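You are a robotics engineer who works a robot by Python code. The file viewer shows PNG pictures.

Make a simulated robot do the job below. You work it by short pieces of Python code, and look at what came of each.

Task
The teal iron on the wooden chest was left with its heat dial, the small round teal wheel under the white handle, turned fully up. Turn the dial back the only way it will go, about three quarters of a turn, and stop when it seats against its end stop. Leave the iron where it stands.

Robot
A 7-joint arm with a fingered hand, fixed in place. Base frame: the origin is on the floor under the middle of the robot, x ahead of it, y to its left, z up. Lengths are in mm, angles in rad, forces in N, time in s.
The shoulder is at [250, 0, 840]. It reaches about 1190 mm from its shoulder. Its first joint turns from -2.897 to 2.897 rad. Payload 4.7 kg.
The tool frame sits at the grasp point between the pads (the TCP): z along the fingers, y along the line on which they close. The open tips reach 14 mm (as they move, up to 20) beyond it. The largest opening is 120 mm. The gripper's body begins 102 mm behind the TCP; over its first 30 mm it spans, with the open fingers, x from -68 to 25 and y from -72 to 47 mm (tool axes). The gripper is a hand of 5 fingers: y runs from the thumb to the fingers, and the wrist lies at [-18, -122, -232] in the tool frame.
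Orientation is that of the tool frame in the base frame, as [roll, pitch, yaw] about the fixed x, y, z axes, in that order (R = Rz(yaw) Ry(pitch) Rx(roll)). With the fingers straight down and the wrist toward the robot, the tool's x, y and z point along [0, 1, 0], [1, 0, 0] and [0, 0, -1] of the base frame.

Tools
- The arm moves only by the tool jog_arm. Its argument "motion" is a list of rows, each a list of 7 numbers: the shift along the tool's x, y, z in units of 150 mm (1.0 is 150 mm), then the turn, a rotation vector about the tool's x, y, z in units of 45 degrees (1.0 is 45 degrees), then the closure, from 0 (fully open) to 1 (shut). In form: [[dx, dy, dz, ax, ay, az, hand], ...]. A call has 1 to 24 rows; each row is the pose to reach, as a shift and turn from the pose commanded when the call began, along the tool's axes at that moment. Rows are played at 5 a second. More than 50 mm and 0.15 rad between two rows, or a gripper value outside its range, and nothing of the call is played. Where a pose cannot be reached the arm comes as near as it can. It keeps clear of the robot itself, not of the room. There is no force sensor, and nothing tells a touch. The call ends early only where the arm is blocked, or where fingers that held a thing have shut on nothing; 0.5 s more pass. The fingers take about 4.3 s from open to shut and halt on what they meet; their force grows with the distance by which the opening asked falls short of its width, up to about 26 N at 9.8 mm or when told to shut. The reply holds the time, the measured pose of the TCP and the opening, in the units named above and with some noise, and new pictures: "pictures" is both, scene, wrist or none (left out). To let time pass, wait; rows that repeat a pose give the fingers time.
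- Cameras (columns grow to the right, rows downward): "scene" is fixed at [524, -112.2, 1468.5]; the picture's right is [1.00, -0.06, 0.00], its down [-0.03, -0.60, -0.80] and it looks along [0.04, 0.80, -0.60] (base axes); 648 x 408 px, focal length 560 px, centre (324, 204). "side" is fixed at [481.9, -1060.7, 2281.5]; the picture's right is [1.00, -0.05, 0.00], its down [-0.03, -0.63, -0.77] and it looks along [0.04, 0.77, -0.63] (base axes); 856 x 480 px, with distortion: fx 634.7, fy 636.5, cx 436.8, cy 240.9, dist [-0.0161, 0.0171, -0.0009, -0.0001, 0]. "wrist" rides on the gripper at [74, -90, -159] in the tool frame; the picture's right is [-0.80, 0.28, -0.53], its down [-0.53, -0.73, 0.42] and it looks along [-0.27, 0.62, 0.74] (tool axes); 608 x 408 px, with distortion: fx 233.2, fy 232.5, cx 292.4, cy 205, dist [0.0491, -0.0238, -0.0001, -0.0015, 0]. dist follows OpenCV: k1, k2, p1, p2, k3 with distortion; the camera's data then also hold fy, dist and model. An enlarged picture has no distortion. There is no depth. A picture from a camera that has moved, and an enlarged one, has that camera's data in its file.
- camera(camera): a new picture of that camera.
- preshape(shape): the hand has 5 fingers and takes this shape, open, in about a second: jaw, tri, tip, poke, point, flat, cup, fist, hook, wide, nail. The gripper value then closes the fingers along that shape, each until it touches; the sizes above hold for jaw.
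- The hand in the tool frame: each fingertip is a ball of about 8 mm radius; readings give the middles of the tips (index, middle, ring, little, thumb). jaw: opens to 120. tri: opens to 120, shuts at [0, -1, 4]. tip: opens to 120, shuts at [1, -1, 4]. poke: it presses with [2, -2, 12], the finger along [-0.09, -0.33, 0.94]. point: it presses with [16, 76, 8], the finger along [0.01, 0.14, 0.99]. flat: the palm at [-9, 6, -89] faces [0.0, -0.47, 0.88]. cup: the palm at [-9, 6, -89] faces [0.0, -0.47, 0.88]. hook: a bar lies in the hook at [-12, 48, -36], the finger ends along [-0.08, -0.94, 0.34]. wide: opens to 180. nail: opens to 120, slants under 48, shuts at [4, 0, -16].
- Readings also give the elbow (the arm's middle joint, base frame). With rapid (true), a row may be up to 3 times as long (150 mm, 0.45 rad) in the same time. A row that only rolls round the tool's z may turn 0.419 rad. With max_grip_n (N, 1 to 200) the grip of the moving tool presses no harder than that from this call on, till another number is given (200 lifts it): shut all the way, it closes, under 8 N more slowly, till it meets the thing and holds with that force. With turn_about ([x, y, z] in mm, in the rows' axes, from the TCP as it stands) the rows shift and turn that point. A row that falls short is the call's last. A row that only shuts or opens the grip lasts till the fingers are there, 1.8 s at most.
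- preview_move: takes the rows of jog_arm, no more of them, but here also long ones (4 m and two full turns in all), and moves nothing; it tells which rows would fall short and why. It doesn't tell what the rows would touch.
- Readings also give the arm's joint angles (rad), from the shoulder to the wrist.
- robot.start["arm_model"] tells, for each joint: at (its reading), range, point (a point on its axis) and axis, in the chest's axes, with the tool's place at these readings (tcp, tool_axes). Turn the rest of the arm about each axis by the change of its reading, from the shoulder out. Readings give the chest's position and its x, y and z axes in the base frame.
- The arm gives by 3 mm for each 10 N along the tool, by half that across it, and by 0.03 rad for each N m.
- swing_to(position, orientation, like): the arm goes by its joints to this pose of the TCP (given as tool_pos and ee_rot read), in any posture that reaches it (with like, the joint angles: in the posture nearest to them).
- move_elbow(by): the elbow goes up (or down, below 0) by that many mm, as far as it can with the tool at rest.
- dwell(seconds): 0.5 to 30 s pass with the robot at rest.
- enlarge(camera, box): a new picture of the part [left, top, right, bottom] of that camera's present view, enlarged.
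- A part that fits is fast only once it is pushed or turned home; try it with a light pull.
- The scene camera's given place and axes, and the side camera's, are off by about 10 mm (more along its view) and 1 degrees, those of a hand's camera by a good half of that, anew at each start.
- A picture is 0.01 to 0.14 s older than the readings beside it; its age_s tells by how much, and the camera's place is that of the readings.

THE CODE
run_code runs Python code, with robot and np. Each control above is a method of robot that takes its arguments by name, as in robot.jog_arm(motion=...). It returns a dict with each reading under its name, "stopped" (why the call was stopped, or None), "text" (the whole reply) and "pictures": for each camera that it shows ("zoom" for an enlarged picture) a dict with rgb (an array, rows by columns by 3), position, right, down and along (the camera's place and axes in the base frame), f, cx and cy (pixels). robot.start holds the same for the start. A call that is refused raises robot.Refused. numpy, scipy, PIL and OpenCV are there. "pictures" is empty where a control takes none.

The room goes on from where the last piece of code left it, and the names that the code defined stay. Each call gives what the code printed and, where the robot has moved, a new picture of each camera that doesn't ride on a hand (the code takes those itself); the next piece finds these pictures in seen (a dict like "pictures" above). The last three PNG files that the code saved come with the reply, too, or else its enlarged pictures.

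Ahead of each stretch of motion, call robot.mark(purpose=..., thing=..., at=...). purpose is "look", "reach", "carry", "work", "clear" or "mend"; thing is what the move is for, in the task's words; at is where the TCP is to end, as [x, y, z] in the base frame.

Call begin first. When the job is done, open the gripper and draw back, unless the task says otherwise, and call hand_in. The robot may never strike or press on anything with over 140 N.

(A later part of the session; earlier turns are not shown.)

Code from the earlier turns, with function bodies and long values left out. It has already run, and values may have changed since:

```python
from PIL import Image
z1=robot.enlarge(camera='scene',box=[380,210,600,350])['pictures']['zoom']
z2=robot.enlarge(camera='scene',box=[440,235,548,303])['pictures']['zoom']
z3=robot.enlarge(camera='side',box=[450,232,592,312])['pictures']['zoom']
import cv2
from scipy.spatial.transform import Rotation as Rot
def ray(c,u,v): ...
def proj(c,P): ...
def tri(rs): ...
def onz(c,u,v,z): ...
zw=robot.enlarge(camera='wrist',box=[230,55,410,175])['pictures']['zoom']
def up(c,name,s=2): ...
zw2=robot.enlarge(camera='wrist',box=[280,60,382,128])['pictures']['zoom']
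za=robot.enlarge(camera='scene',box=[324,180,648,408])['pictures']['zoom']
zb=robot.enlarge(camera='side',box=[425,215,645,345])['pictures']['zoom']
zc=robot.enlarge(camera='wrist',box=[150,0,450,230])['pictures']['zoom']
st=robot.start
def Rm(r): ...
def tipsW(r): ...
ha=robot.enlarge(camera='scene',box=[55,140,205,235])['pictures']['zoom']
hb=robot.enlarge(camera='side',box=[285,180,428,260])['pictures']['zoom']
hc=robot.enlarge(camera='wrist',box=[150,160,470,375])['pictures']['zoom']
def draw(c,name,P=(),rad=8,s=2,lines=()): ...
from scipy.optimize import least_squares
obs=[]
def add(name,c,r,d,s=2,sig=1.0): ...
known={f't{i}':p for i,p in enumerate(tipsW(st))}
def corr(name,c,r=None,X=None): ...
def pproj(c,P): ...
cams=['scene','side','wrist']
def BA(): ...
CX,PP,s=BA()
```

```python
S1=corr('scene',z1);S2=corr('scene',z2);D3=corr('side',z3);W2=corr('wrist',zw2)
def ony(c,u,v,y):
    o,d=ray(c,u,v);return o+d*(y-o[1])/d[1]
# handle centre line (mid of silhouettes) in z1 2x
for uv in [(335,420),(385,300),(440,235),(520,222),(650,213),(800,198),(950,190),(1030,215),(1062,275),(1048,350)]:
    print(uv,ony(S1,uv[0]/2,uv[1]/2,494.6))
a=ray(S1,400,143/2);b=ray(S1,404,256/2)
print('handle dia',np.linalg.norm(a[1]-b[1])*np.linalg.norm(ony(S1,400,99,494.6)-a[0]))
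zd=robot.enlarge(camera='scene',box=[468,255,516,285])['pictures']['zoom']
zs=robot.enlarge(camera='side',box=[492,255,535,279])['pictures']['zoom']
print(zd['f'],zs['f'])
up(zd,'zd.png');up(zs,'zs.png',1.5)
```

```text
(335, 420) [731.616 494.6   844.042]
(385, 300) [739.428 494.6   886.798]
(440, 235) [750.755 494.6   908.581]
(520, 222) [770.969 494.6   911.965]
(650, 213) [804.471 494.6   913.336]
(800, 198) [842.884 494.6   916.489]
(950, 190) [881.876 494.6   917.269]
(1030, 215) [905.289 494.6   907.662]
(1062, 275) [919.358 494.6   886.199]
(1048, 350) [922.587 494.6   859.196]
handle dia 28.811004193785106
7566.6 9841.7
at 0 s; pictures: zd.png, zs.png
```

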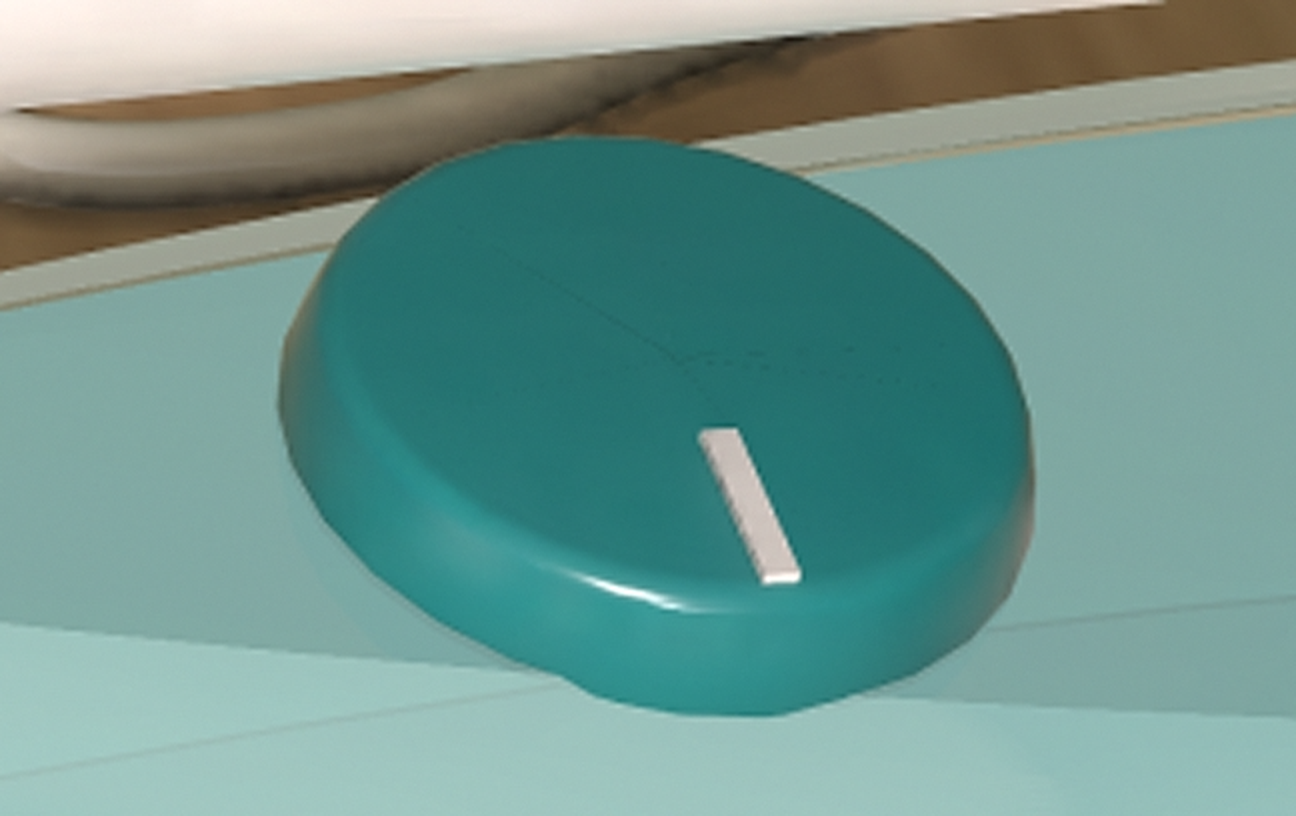

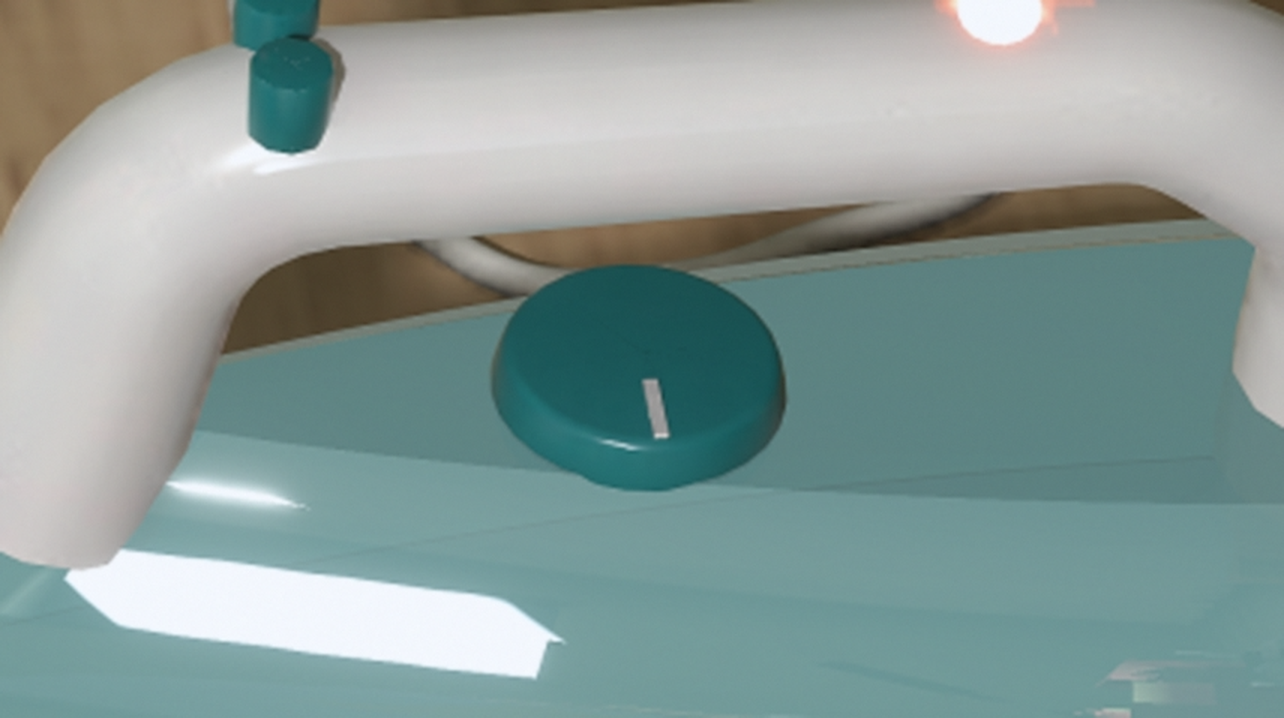

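```python
SD=corr('scene',zd);SS=corr('side',zs)
C=ony(SD,679/2,360/2,494.6);print(C, ony(SS,645/1.5,351/1.5,494.6))
for uv in [(718,430),(781,575)]: print(onz(SD,uv[0]/2,uv[1]/2,C[2]+.4)-C)
def circ(c,r,z):
    t=np.linspace(0,2*np.pi,60);return np.stack([c[0]+r*np.cos(t),c[1]+r*np.sin(t),z+0*t],1)
L=[circ(C,19.5,C[2]-1),circ(C,21,C[2]-8)]
draw(SD,'a.png',lines=L);draw(SS,'b.png',lines=L,s=1.5);draw(W2,'c.png',lines=L)
# deck edge symmetric fit
for z in [858,860,862,864]:
    print(z,[onz(S1,u/2,v/2,z)[:2] for u,v in [(435,387),(620,403),(800,415),(1000,418),(455,342),(590,315),(750,293),(990,268)]])
```

```text
[817.011 494.6   868.756] [817.034 494.6   869.279]
[ 0.255 -6.215  0.4  ]
[  0.194 -17.972   0.4  ]
858 [array([755.865, 491.299]), array([802.939, 482.567]), array([848.706, 475.456]), array([900.607, 471.347]), array([765.484, 508.034]), array([804.715, 516.421]), array([850.922, 522.595]), array([920.416, 528.813])]
860 [array([755.071, 489.265]), array([801.989, 480.561]), array([847.604, 473.473]), array([899.333, 469.379]), array([764.658, 505.944]), array([803.759, 514.303]), array([849.813, 520.456]), array([919.076, 526.654])]
862 [array([754.277, 487.23 ]), array([801.039, 478.555]), array([846.501, 471.491]), array([898.058, 467.41 ]), array([763.832, 503.854]), array([802.803, 512.185]), array([848.703, 518.317]), array([917.736, 524.495])]
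864 [array([753.483, 485.195]), array([800.088, 476.55 ]), array([845.399, 469.509]), array([896.784, 465.441]), array([763.006, 501.763]), array([801.847, 510.067]), array([847.594, 516.178]), array([916.395, 522.335])]
at 0 s; pictures: a.png, b.png, c.png
```

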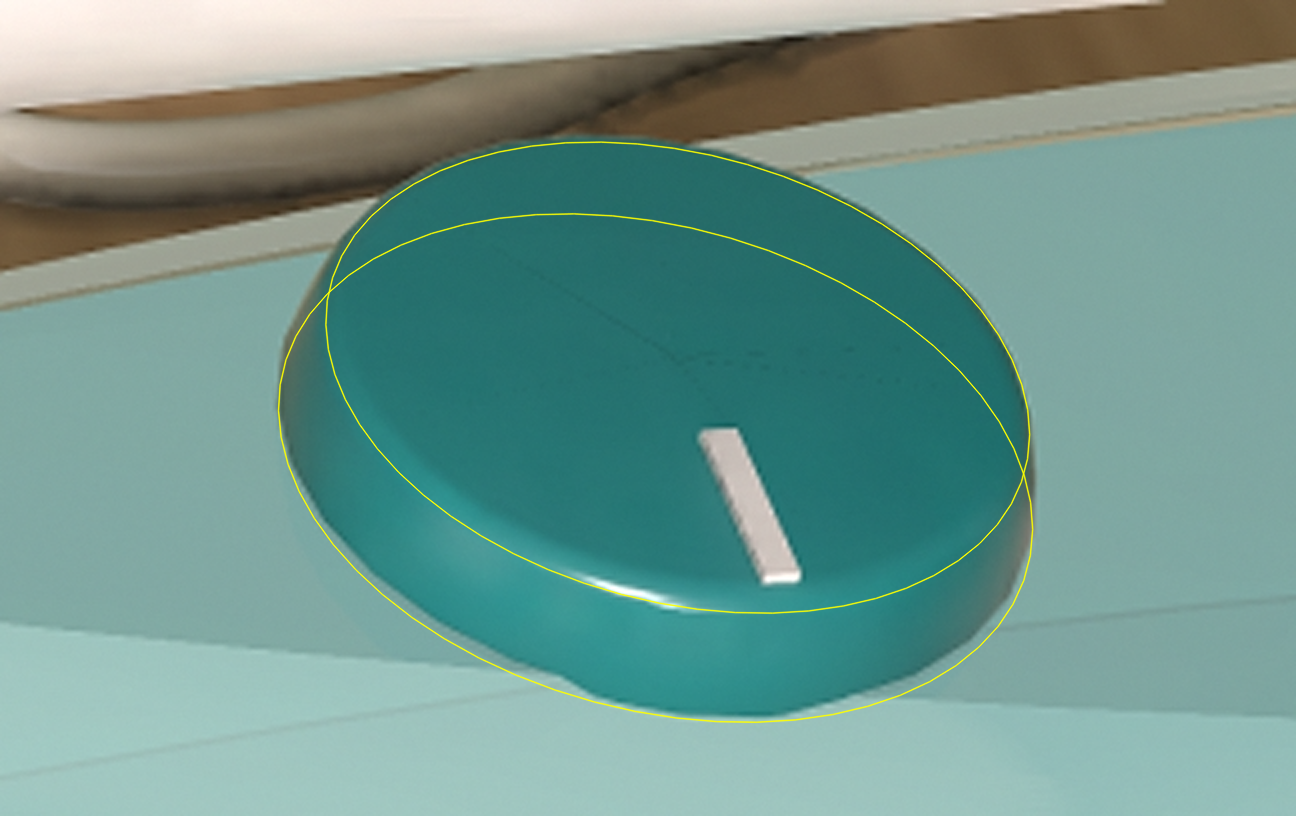

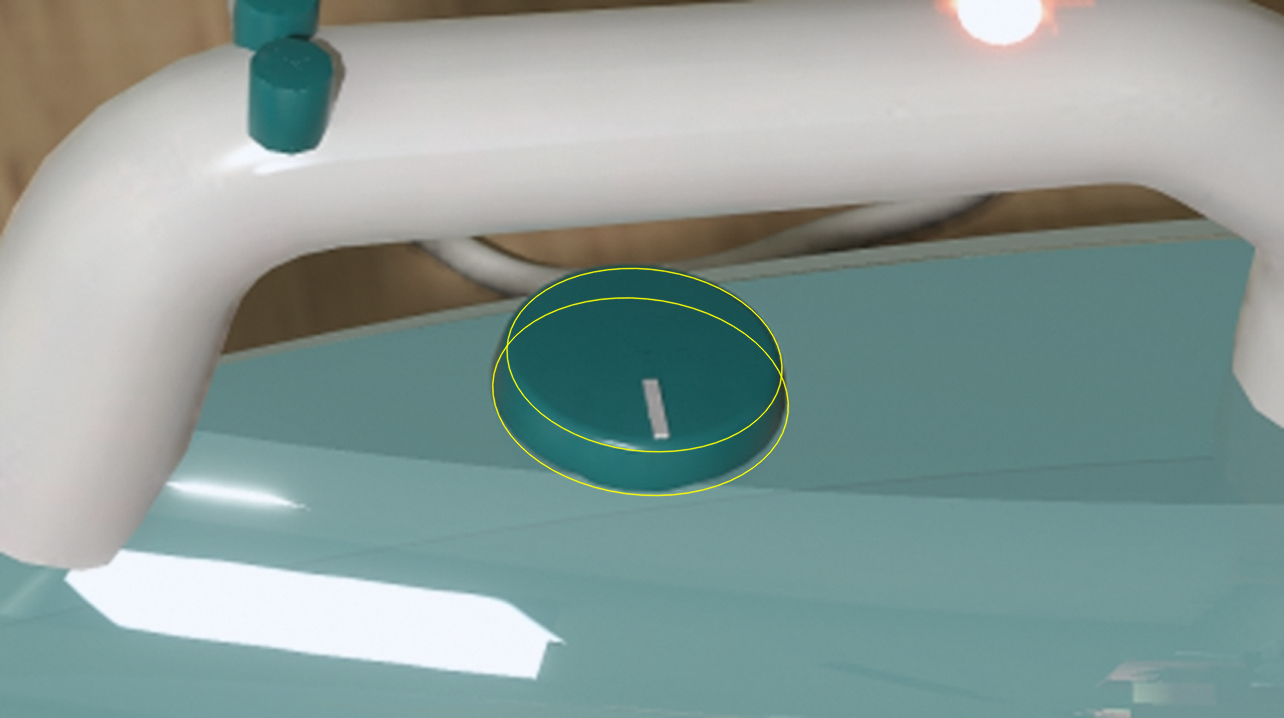

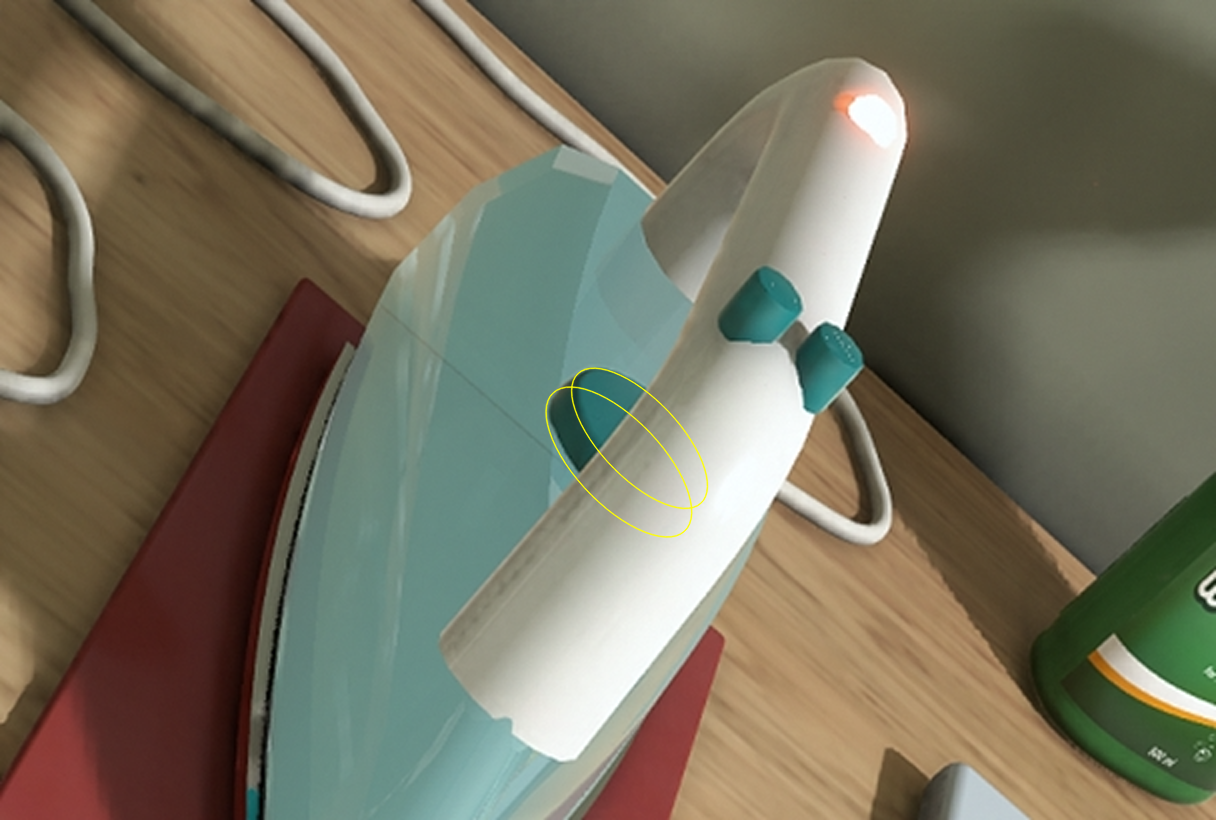

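```python
C=np.array([817.0,494.6,869.0])
robot.mark(purpose='reach',thing='heat dial of the teal iron',at=[735,470,890])
r=robot.preshape(shape='point');print(r['text'])
r1=r
pa=robot.enlarge(camera='scene',box=[20,90,230,230])['pictures']['zoom']
pb=robot.enlarge(camera='side',box=[285,180,428,260])['pictures']['zoom']
pc=robot.camera(camera='wrist')['pictures']['wrist']
draw(corr('scene',pa),'a.png',tipsW(r));draw(corr('side',pb),'b.png',tipsW(r),s=1.5);draw(corr('wrist',pc),'c.png',tipsW(r))
```

```text
time_s: 1.6
tool_pos: [282.6, 522.0, 994.7]
ee_rot: [-3.141, -0.001, 1.569]
gripper_width: 0.1
shape: point
fingertips: [[15.6, 72.9, 1.9], [-12.2, -9.1, -65.8], [-30.3, -12.2, -71.5], [-44.7, -12.9, -72.8], [21.9, 38.0, -32.0]]
joint angles: [-1.749, 0.009, 0.171, 1.695, -0.641, 1.435, 1.894]
elbow: [235.1, 86.3, 1317.6]
chest position: [250.3, -0.2, 839.7]
chest axes: [[1.0, 0.0, -0.0001], [0.0, 1.0, -0.0001], [0.0001, 0.0001, 1.0]]
at 2 s; pictures: scene, side, a.png, b.png, c.png
```

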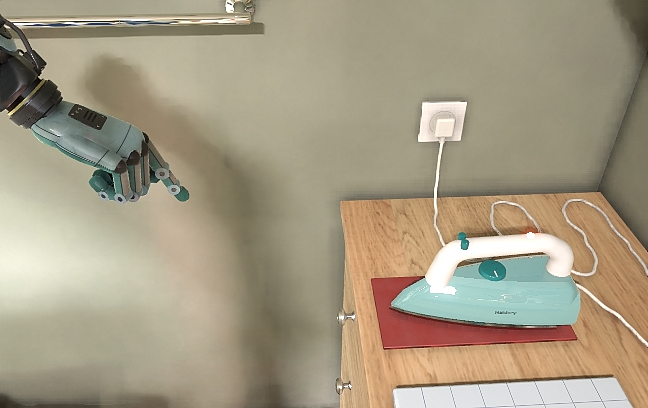

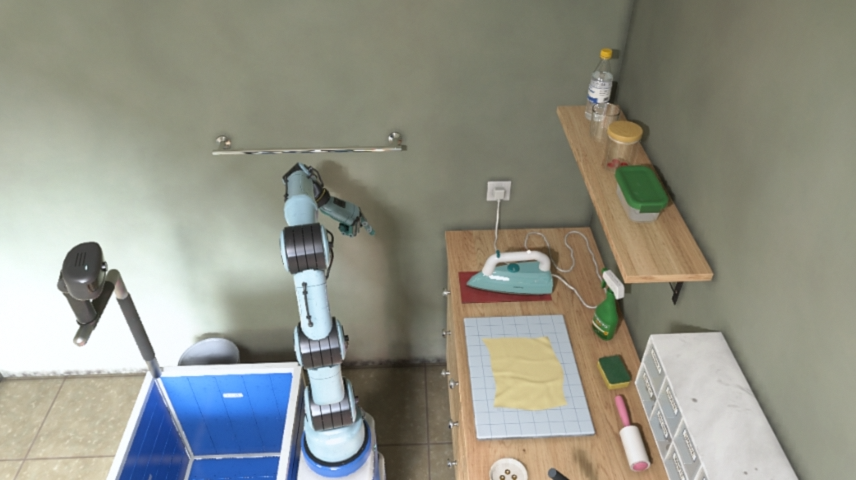

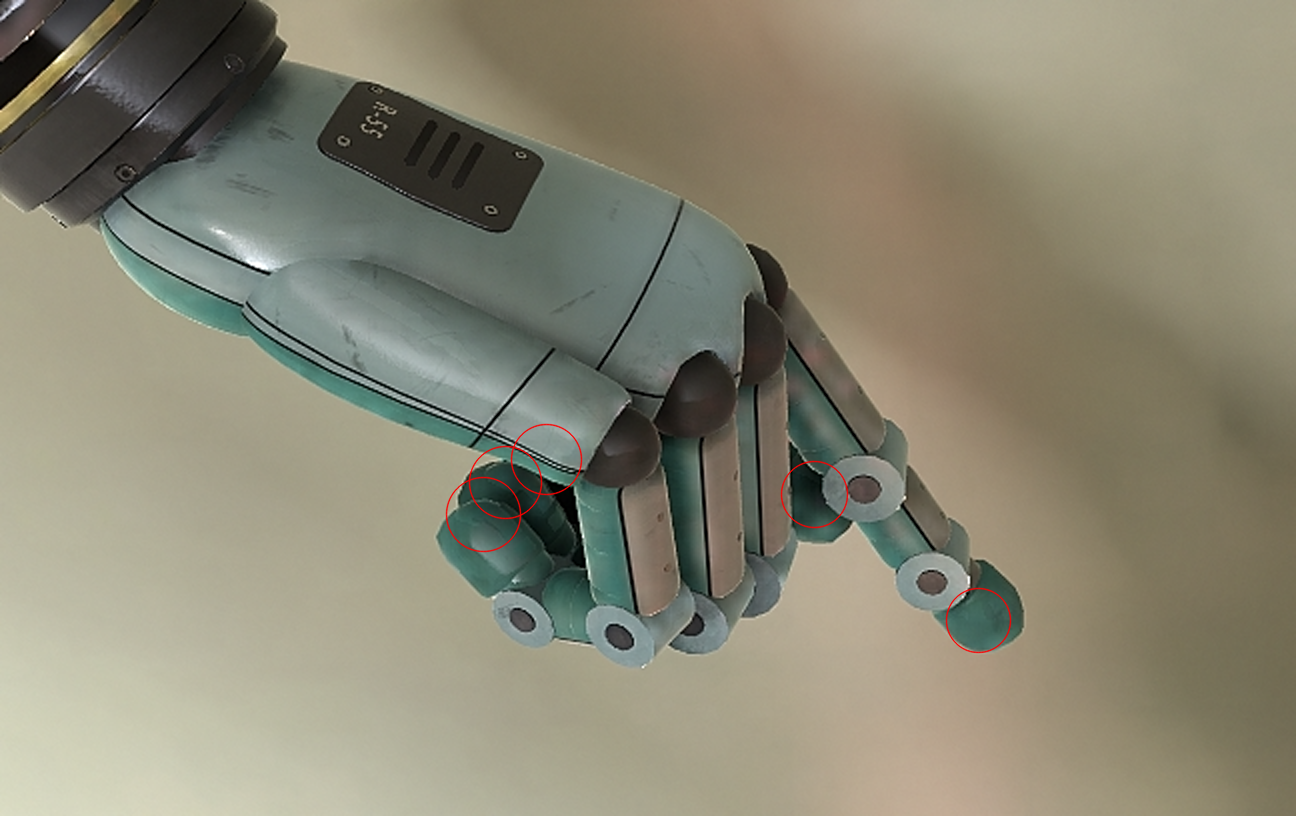

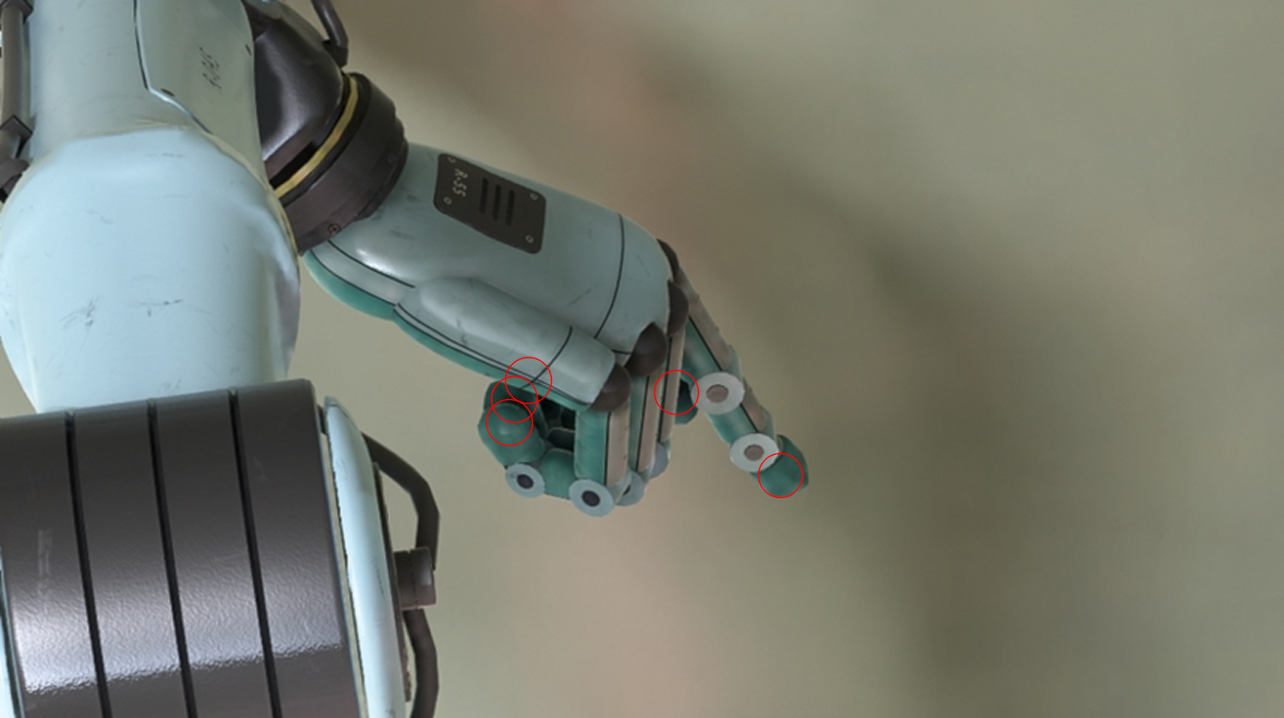

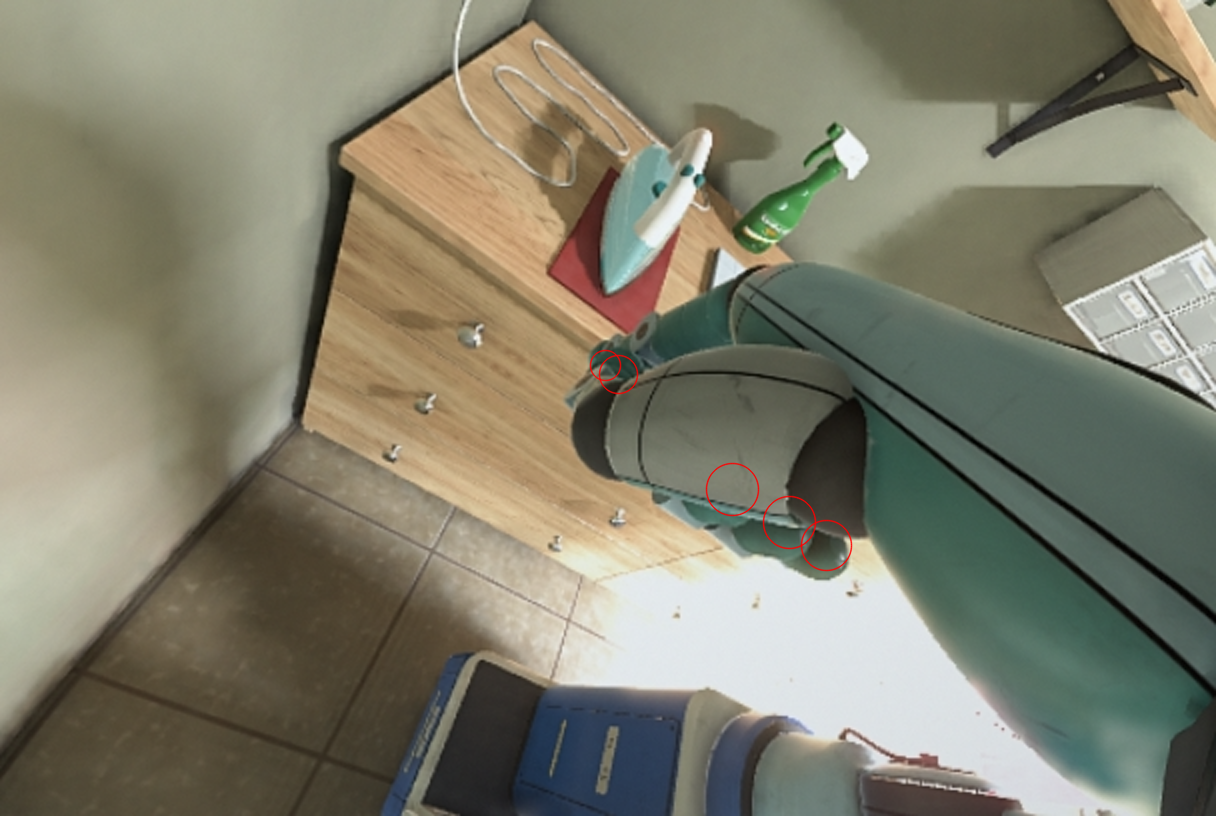

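```python
PA=corr('scene',pa);PB=corr('side',pb)
R1=Rm(r1);T1=np.array(r1['tool_pos'])
def tool(P,r=r1): return Rm(r).T@(P-np.array(r['tool_pos']))
for k,(a,b) in dict(iPIP=((864,489),(717,393)),iDIP=((931,582),(753,453)),lPIP=((619,637),(590,498)),lDIP=((521,620),(524,481)),lMCP=((622,447),(607,388)),rMCP=((695,395),(644,347)),thumb=((820,505),(680,400)),itip=((981,612),(780,470))).items():
    P,e=tri([ray(PA,a[0]/2,a[1]/2),ray(PB,b[0]/1.5,b[1]/1.5)]);print(k,tool(P),e)
fa=robot.enlarge(camera='scene',box=[140,160,212,205])['pictures']['zoom']
fc=robot.enlarge(camera='wrist',box=[255,135,420,245])['pictures']['zoom']
draw(corr('scene',fa),'a.png',tipsW(r));draw(corr('wrist',fc),'b.png',tipsW(r))
ZB=corr('side',zb);ZC=corr('wrist',zc)
print('bottle',onz(ZB,1365/2,860/2,779),tri([ray(ZB,1368/2,400/2),ray(ZC,1025/2,222/2)]))
print('pad',tri([ray(ZB,1060/2,735/2),ray(ZC,823/2,438/2)]))
```

```text
iPIP [ 10.024  53.253 -40.839] [0.04457435068689674, 0.04457435068692138]
iDIP [ 11.65   64.103 -12.347] [0.22986536967704585, 0.22986536967726626]
lPIP [-55.417  13.016 -47.403] [0.24772769774465966, 0.2477276977447135]
lDIP [-45.44  -10.388 -46.59 ] [1.0181754444624243, 1.0181754444625932]
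lMCP [-53.006  22.569 -93.785] [0.4029302511514565, 0.40293025115143205]
rMCP [-32.309  33.655 -94.112] [0.3260923894397361, 0.32609238943987956]
thumb [ 21.567  38.914 -29.088] [0.06229253527104325, 0.06229253527108856]
itip [21.499 72.327  3.778] [0.0960868048824515, 0.09608680488254412]
bottle [1081.188  276.769  779.   ] (array([1057.51 ,  329.196,  998.107]), [0.44312111680305144, 0.44312111680303284])
pad (array([960.222, 341.261, 791.936]), [1.5350723719749557, 1.5350723719750006])
at 2 s; pictures: a.png, b.png
```

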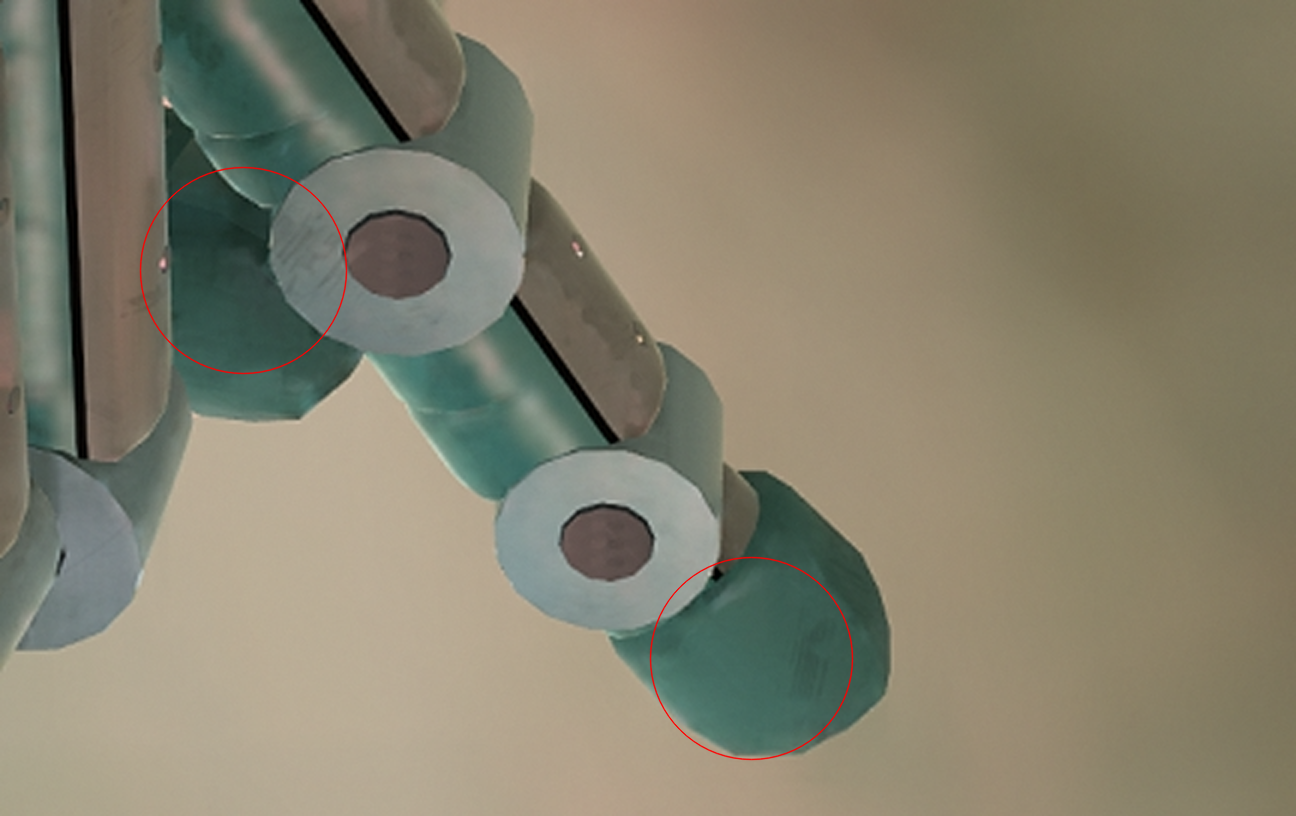

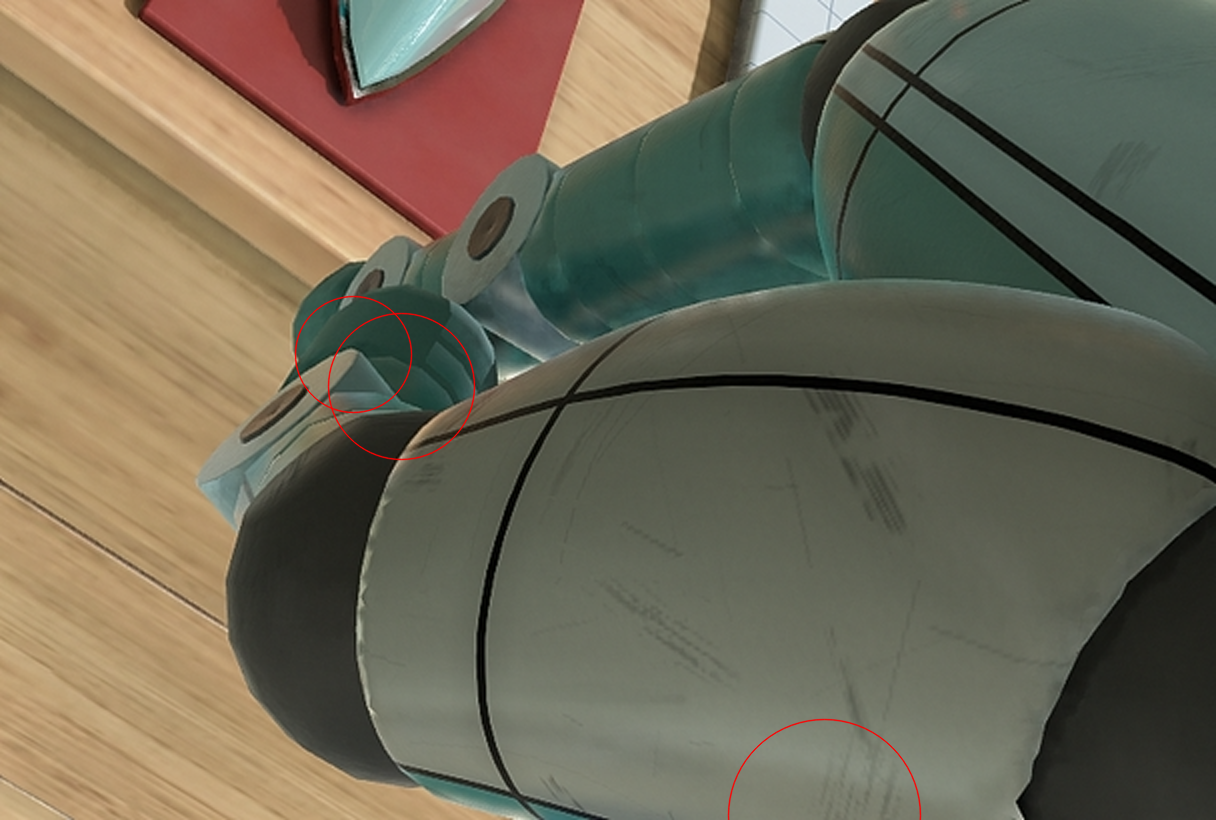

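```python
print([onz(S1,u/2,v/2,795)[:2]-[0,494.6] for u,v in [(140,582),(300,620),(500,645),(700,662),(900,671),(1120,667)]])
TIP=np.array([15.6,73.0,1.5])
def chain(pts,n=7):
    out=[]
    for a,b in zip(pts[:-1],pts[1:]):
        for t in np.linspace(0,1,n): out.append(np.array(a)*(1-t)+np.array(b)*t)
    return np.array(out)
H=dict(index=chain([(15,33,-92,12),(15.3,53,-44,11.5),(15.5,64,-16,10.5),(15.6,73,1,9.5)]),
 middle=chain([(-7,36,-92,12),(-8,24,-39,12),(-10,-6,-42,11),(-12,-9,-66,10)]),
 ring=chain([(-30,32,-94,12),(-30,20,-44,12),(-30,-8,-48,11),(-30,-12,-71,10)]),
 little=chain([(-55,-40,-130,14),(-55,22,-96,14),(-50,13,-50,12),(-46,-10,-51,11),(-45,-13,-73,10)]),
 thumb=chain([(8,-42,-110,22),(18,-15,-52,15),(21,14,-27,13),(22,38,-31,11.5)]),
 wrist=chain([(-18,-65,-156,45),(-18,-122,-232,65)]),cam=np.array([(74,-90,-159,35.)]))
HD=chain([(731.6,494.6,844),(739.4,494.6,886.8),(750.8,494.6,906),(771,494.6,912),(804,494.6,913.5),(843,494.6,916),(882,494.6,917),(905,494.6,907.6),(919,494.6,886),(922.6,494.6,859)],12)
xs=np.arange(662,945,4.)
wb=np.interp(xs,[662,700,750,800,850,900,945],[2,22,42,54,61,64,62]);wt=np.interp(xs,[662,740,757,802,847,900,945],[0,4,8,17,23,28,29]);ht=np.interp(xs,[662,685,720,757,945],[800,825,848,862,862])
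BODY=[]
for x,b,t,h in zip(xs,wb,wt,ht):
    for s_ in np.linspace(0,1,25):
        BODY.append((x,494.6-(t+(b-t)*np.sqrt(1-s_**2)),790+(h-790)*s_))
    for y in np.linspace(-t,t,10):BODY.append((x,494.6+y,h))
from scipy.spatial import cKDTree
tB=cKDTree(BODY);tH=cKDTree(HD)
fd=np.array([0,0.39,0.92]);fd/=np.linalg.norm(fd)
def orient(az,el,roll):
    az,el,roll=np.radians([az,el,roll])
    d=np.array([np.cos(az)*np.cos(el),np.sin(az)*np.cos(el),-np.sin(el)])
    u=np.array([0,0,1.])-d*d[2];u/=np.linalg.norm(u)
    u=Rot.from_rotvec(d*roll).apply(u)
    A=np.stack([u,np.cross(d,u),d],1);ex=np.array([1.,0,0]);B=np.stack([ex,np.cross(fd,ex),fd],1)
    return A@B.T
def clear(R,tips):
    out={}
    for k,h in H.items():
        P=np.concatenate([(h[:,:3]-TIP)@R.T+t for t in tips]);rr=np.tile(h[:,3],len(tips))
        out[k]=np.round([(tH.query(P)[0]-rr-14.5).min(),(tB.query(P)[0]-rr).min(),(P[:,2]-rr-796).min()],1).tolist()
    return out
tips=circ(C,15,877)[::4]
for az in [80,90,100]:
  for el in [12,16,20]:
    for roll in [0,20,40]:
        o=clear(orient(az,el,roll),tips)
        print(az,el,roll,'idx',o['index'][:2],'thumb',o['thumb'][0],'body',[o[k][1] for k in('middle','ring','little')],'table',o['little'][2],o['wrist'][2])
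```

```text
[array([681.699,  -9.665]), array([722.383, -25.752]), array([773.926, -37.596]), array([825.534, -46.536]), array([877.603, -52.685]), array([936.554, -54.734])]
80 12 0 idx [7.8, 5.6] thumb 1.8 body [3.3, 0.3, 6.1] table 19.6 43.7
80 12 20 idx [7.3, 5.5] thumb -5.2 body [10.5, 5.1, 8.7] table 27.9 68.4
80 12 40 idx [6.9, 5.5] thumb -5.9 body [20.4, 13.7, 17.0] table 42.5 93.4
80 16 0 idx [6.1, 5.6] thumb -0.9 body [6.7, 4.4, 10.8] table 25.5 58.5
80 16 20 idx [5.6, 5.6] thumb -7.8 body [13.8, 8.8, 12.9] table 36.4 82.0
80 16 40 idx [5.2, 5.5] thumb -8.1 body [23.8, 17.2, 20.7] table 50.7 106.6
80 20 0 idx [4.2, 5.7] thumb -3.5 body [10.2, 8.4, 15.3] table 31.6 72.4
80 20 20 idx [3.8, 5.6] thumb -10.2 body [17.1, 12.4, 16.9] table 45.0 95.4
80 20 40 idx [3.4, 5.5] thumb -10.2 body [27.0, 20.6, 24.1] table 59.1 119.4
90 12 0 idx [8.2, 5.6] thumb 7.6 body [5.8, 3.6, 9.9] table 19.6 43.7
90 12 20 idx [7.8, 5.5] thumb 2.1 body [13.4, 10.1, 15.9] table 27.9 68.4
90 12 40 idx [7.4, 5.5] thumb -1.2 body [22.7, 19.2, 23.8] table 42.5 93.4
90 16 0 idx [6.5, 5.6] thumb 5.0 body [9.4, 7.6, 14.5] table 25.5 58.5
90 16 20 idx [6.0, 5.6] thumb -0.5 body [16.7, 13.8, 19.9] table 36.4 82.0
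90 16 40 idx [5.6, 5.5] thumb -3.8 body [25.6, 22.3, 27.3] table 50.7 106.6
90 20 0 idx [4.8, 5.7] thumb 2.3 body [12.6, 11.4, 18.9] table 31.6 72.4
90 20 20 idx [4.3, 5.6] thumb -3.1 body [19.6, 17.2, 23.8] table 45.0 95.4
90 20 40 idx [3.9, 5.5] thumb -6.2 body [28.6, 25.3, 30.5] table 59.1 119.4
100 12 0 idx [8.4, 5.6] thumb 10.0 body [7.3, 5.3, 11.7] table 19.6 43.7
100 12 20 idx [8.0, 5.5] thumb 5.2 body [15.3, 13.4, 20.4] table 27.9 68.4
100 12 40 idx [7.6, 5.5] thumb 1.3 body [24.4, 23.2, 30.3] table 42.5 93.4
100 16 0 idx [6.7, 5.6] thumb 7.5 body [10.7, 9.2, 16.1] table 25.5 58.5
100 16 20 idx [6.3, 5.6] thumb 2.6 body [18.4, 16.8, 24.3] table 36.4 82.0
100 16 40 idx [5.9, 5.5] thumb -1.3 body [27.2, 26.2, 33.5] table 50.7 106.6
100 20 0 idx [4.9, 5.7] thumb 4.9 body [14.0, 13.0, 20.5] table 31.6 72.4
100 20 20 idx [4.5, 5.6] thumb -0.1 body [21.5, 20.2, 28.0] table 45.0 95.4
100 20 40 idx [4.1, 5.5] thumb -4.0 body [30.0, 29.2, 36.6] table 59.1 119.4
at 2 s; pictures: none, as the robot has not moved
```

```python
for a in [(105,15,8),(110,15,8),(105,16,5),(115,15,10)]:
    print(a,clear(orient(*a),tips))
RW=orient(106,15,8)
print(RW)
cmdP=np.array([282.6,522.0,994.7]);cmdR=Rot.from_euler('xyz',[-np.pi,0,np.pi/2]).as_matrix()
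def rows_for(poses):
    rows=[]
    for tip,R in poses:
        P=tip-R@TIP
        rows.append([*(cmdR.T@(P-cmdP)/150),*(Rot.from_matrix(cmdR.T@R).as_rotvec()/(np.pi/4)),0.0])
    return [[float(x) for x in r] for r in rows]
def play(poses,pictures='none'):
    global cmdP,cmdR
    kw={} if pictures=='none' else dict(pictures=pictures)
    r=robot.jog_arm(motion=rows_for(poses),**kw)
    cmdR=poses[-1][1];cmdP=poses[-1][0]-cmdR@TIP
    print(r['text']);print('stopped',r['stopped'],'tip cmd',poses[-1][0],'tip meas',tipsW(r)[0],'tcp err',np.array(r['tool_pos'])-cmdP,'rot err',Rot.from_matrix(Rm(r)@cmdR.T).as_rotvec())
    return r
t0=cmdP+cmdR@TIP
pre=np.array([812,452,888.])
ctrl=[t0,np.array([560,420,1000.]),np.array([830,330,915.]),pre]
def bez(c,t):
    c=[np.array(x,float) for x in c]
    while len(c)>1:c=[a*(1-t)+b*t for a,b in zip(c[:-1],c[1:])]
    return c[0]
sm=lambda t:3*t*t-2*t**3
rv=Rot.from_matrix(RW@cmdR.T).as_rotvec()
poses=[]
for i in range(1,25):
    t=sm(i/24);poses.append((bez(ctrl,t),Rot.from_rotvec(rv*sm(min(1,i/20))).as_matrix()@cmdR))
for p,R in poses:
    o=clear(R,[p]);print(p,np.min(list(o.values()),0))
rw=np.array(rows_for(poses));print(np.linalg.norm(np.diff(rw[:,:3],axis=0),axis=1).max()*150,np.linalg.norm(np.diff(rw[:,3:6],axis=0),axis=1).max()*np.pi/4)
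print(robot.preview_move(motion=rows_for(poses))['text'])
print(robot.camera(camera='scene')['text'])
HP=np.concatenate([(h[:,:3]-TIP)@RW.T+C+[0,0,8] for h in H.values()])
draw(corr('scene',za),'a.png',HP,rad=12)
```

```text
(105, 15, 8) {'index': [7.0, 5.6, 71.6], 'middle': [38.4, 13.5, 65.0], 'ring': [60.3, 11.8, 45.8], 'little': [71.5, 18.9, 29.1], 'thumb': [6.9, 25.0, 89.5], 'wrist': [135.4, 118.0, 64.1], 'cam': [154.9, 174.8, 168.3]}
(110, 15, 8) {'index': [7.0, 5.6, 71.6], 'middle': [39.5, 13.7, 65.0], 'ring': [61.4, 12.0, 45.8], 'little': [77.5, 19.1, 29.1], 'thumb': [7.4, 25.0, 89.5], 'wrist': [136.0, 116.3, 64.1], 'cam': [156.0, 174.3, 168.3]}
(105, 16, 5) {'index': [6.6, 5.6, 71.6], 'middle': [39.0, 13.1, 64.4], 'ring': [61.0, 11.5, 45.2], 'little': [74.0, 18.7, 28.6], 'thumb': [7.0, 24.8, 89.3], 'wrist': [135.5, 118.0, 64.1], 'cam': [154.6, 174.6, 167.5]}
(115, 15, 10) {'index': [6.9, 5.6, 71.6], 'middle': [39.5, 14.4, 66.1], 'ring': [61.5, 12.7, 47.0], 'little': [82.2, 20.0, 29.7], 'thumb': [7.1, 25.4, 90.1], 'wrist': [134.7, 114.4, 66.5], 'cam': [155.1, 173.2, 170.9]}
[[ 0.063  0.782 -0.621]
 [ 0.285  0.582  0.762]
 [ 0.957 -0.225 -0.186]]
[358.71  535.816 993.296] [373.6 352.8 188.3]
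[367.739 530.692 993.496] [364.5 344.8 188.5]
[382.284 522.608 993.58 ] [349.9 332.1 188.6]
[401.958 511.996 993.261] [330.4 315.2 188.3]
[426.33  499.344 992.236] [306.5 294.9 187.2]
[454.868 485.2   990.235] [279.  272.2 185.2]
[486.91  470.172 987.056] [248.9 247.4 182. ]
[521.644 454.912 982.588] [217.3 221.2 177.5]
[558.122 440.102 976.829] [185.7 195.8 171.7]
[595.286 426.422 969.879] [155.9 173.4 164.8]
[632.017 414.515 961.937] [129.4 152.3 156.8]
[667.2   404.95  953.275] [107.6 134.5 143.6]
[699.788 398.18  944.219] [ 91.9 119.2 127. ]
[728.881 394.502 935.116] [ 82.9 105.4 110.7]
[753.789 394.026 926.303] [78.7 95.2 95.3]
[774.088 396.647 918.085] [74.5 84.5 81.5]
[789.657 402.034 910.705] [69.  73.2 69.4]
[800.693 409.636 904.333] [61.8 62.2 59.6]
[807.691 418.698 899.058] [53.7 51.5 52.1]
[811.403 428.304 894.894] [45.3 41.7 46.9]
[812.753 437.433 891.79 ] [37.7 33.7 43.8]
[812.731 445.043 889.66 ] [31.5 27.6 41.7]
[812.251 450.163 888.415] [27.6 23.9 40.5]
[812. 452. 888.] [26.2 22.7 40.1]
42.29847569938086 0.10796599575045619
every row is in reach
fingertips at the last pose, as now bent (base frame): [[811.0, 453.0, 888.0], [787.0, 345.0, 893.0], [787.0, 335.0, 877.0], [787.0, 328.0, 864.0], [805.0, 408.0, 908.0]]
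taken
at 2 s; pictures: scene, side, a.png
```

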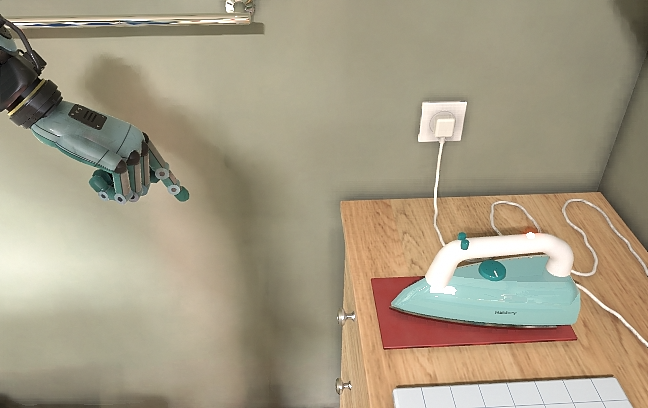

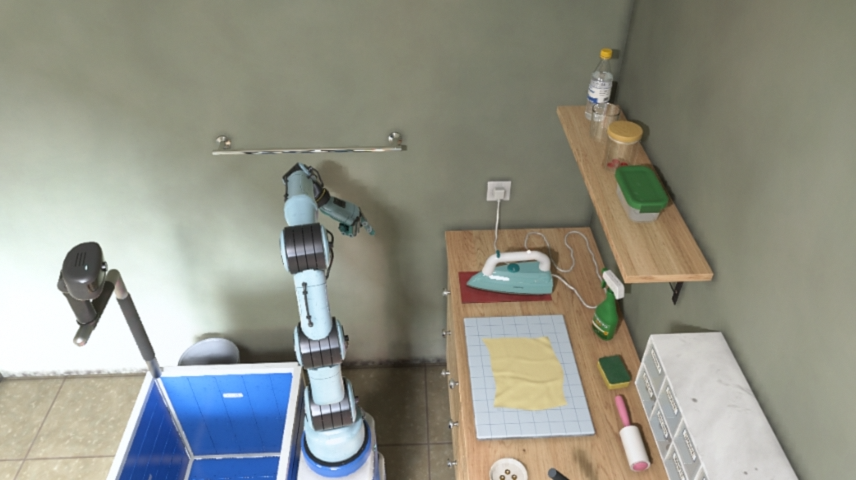

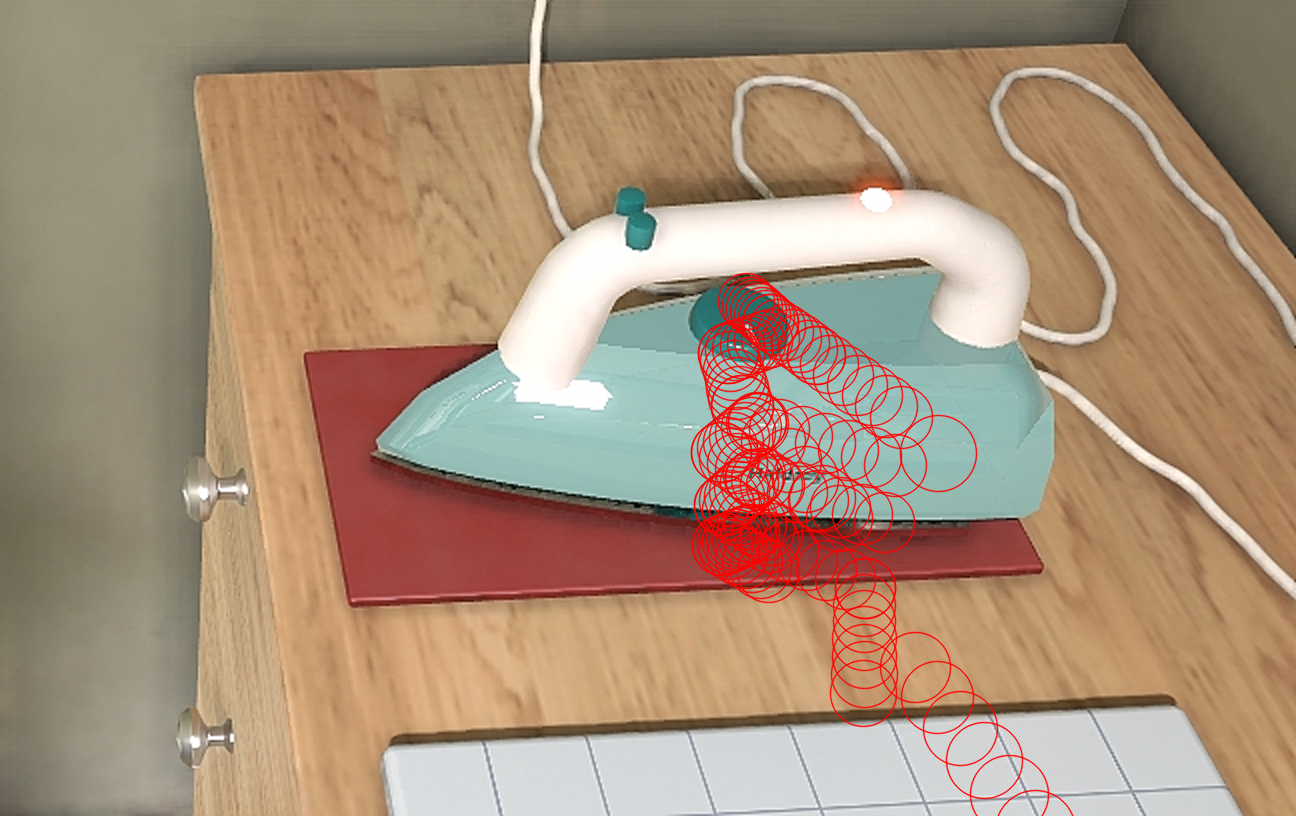

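```python
robot.mark(purpose='reach',thing='heat dial of the teal iron',at=[float(x) for x in pre-RW@TIP])
r2=play(poses)
sa=robot.enlarge(camera='scene',box=[430,220,610,333])['pictures']['zoom']
sb=robot.enlarge(camera='side',box=[460,240,602,320])['pictures']['zoom']
wf=robot.camera(camera='wrist')['pictures']['wrist']
wc=robot.enlarge(camera='wrist',box=[170,70,410,231])['pictures']['zoom']
L=[circ(C,19.5,C[2]-1),circ(C,21,C[2]-7)]
draw(corr('scene',sa),'a.png',tipsW(r2),lines=L);draw(corr('wrist',wf),'b.png',tipsW(r2),lines=L);draw(corr('wrist',wc),'c.png',tipsW(r2),lines=L)
```

```text
time_s: 6.8
tool_pos: [753.2, 404.0, 889.4]
ee_rot: [-2.255, -1.277, 1.346]
gripper_width: 0.1
shape: point
fingertips: [[16.2, 70.4, 3.2], [-11.4, -8.0, -68.6], [-30.6, -10.8, -74.7], [-44.4, -12.3, -78.6], [21.8, 37.6, -32.2]]
joint angles: [-0.269, 0.119, 0.695, 1.543, 1.531, 1.203, -0.67]
elbow: [478.0, 61.2, 1216.8]
joints allow a turn about the tool's z of: [2.269, -1.571]
chest position: [250.3, -0.2, 839.7]
chest axes: [[1.0, 0.0, -0.0001], [0.0, 1.0, -0.0001], [0.0001, 0.0001, 1.0]]
stopped None tip cmd [812. 452. 888.] tip meas [807.277 451.998 888.522] tcp err [-1.686  0.057 -0.366] rot err [ 0.003  0.001 -0.   ]
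at 7 s; pictures: scene, side, a.png, b.png, c.png
```

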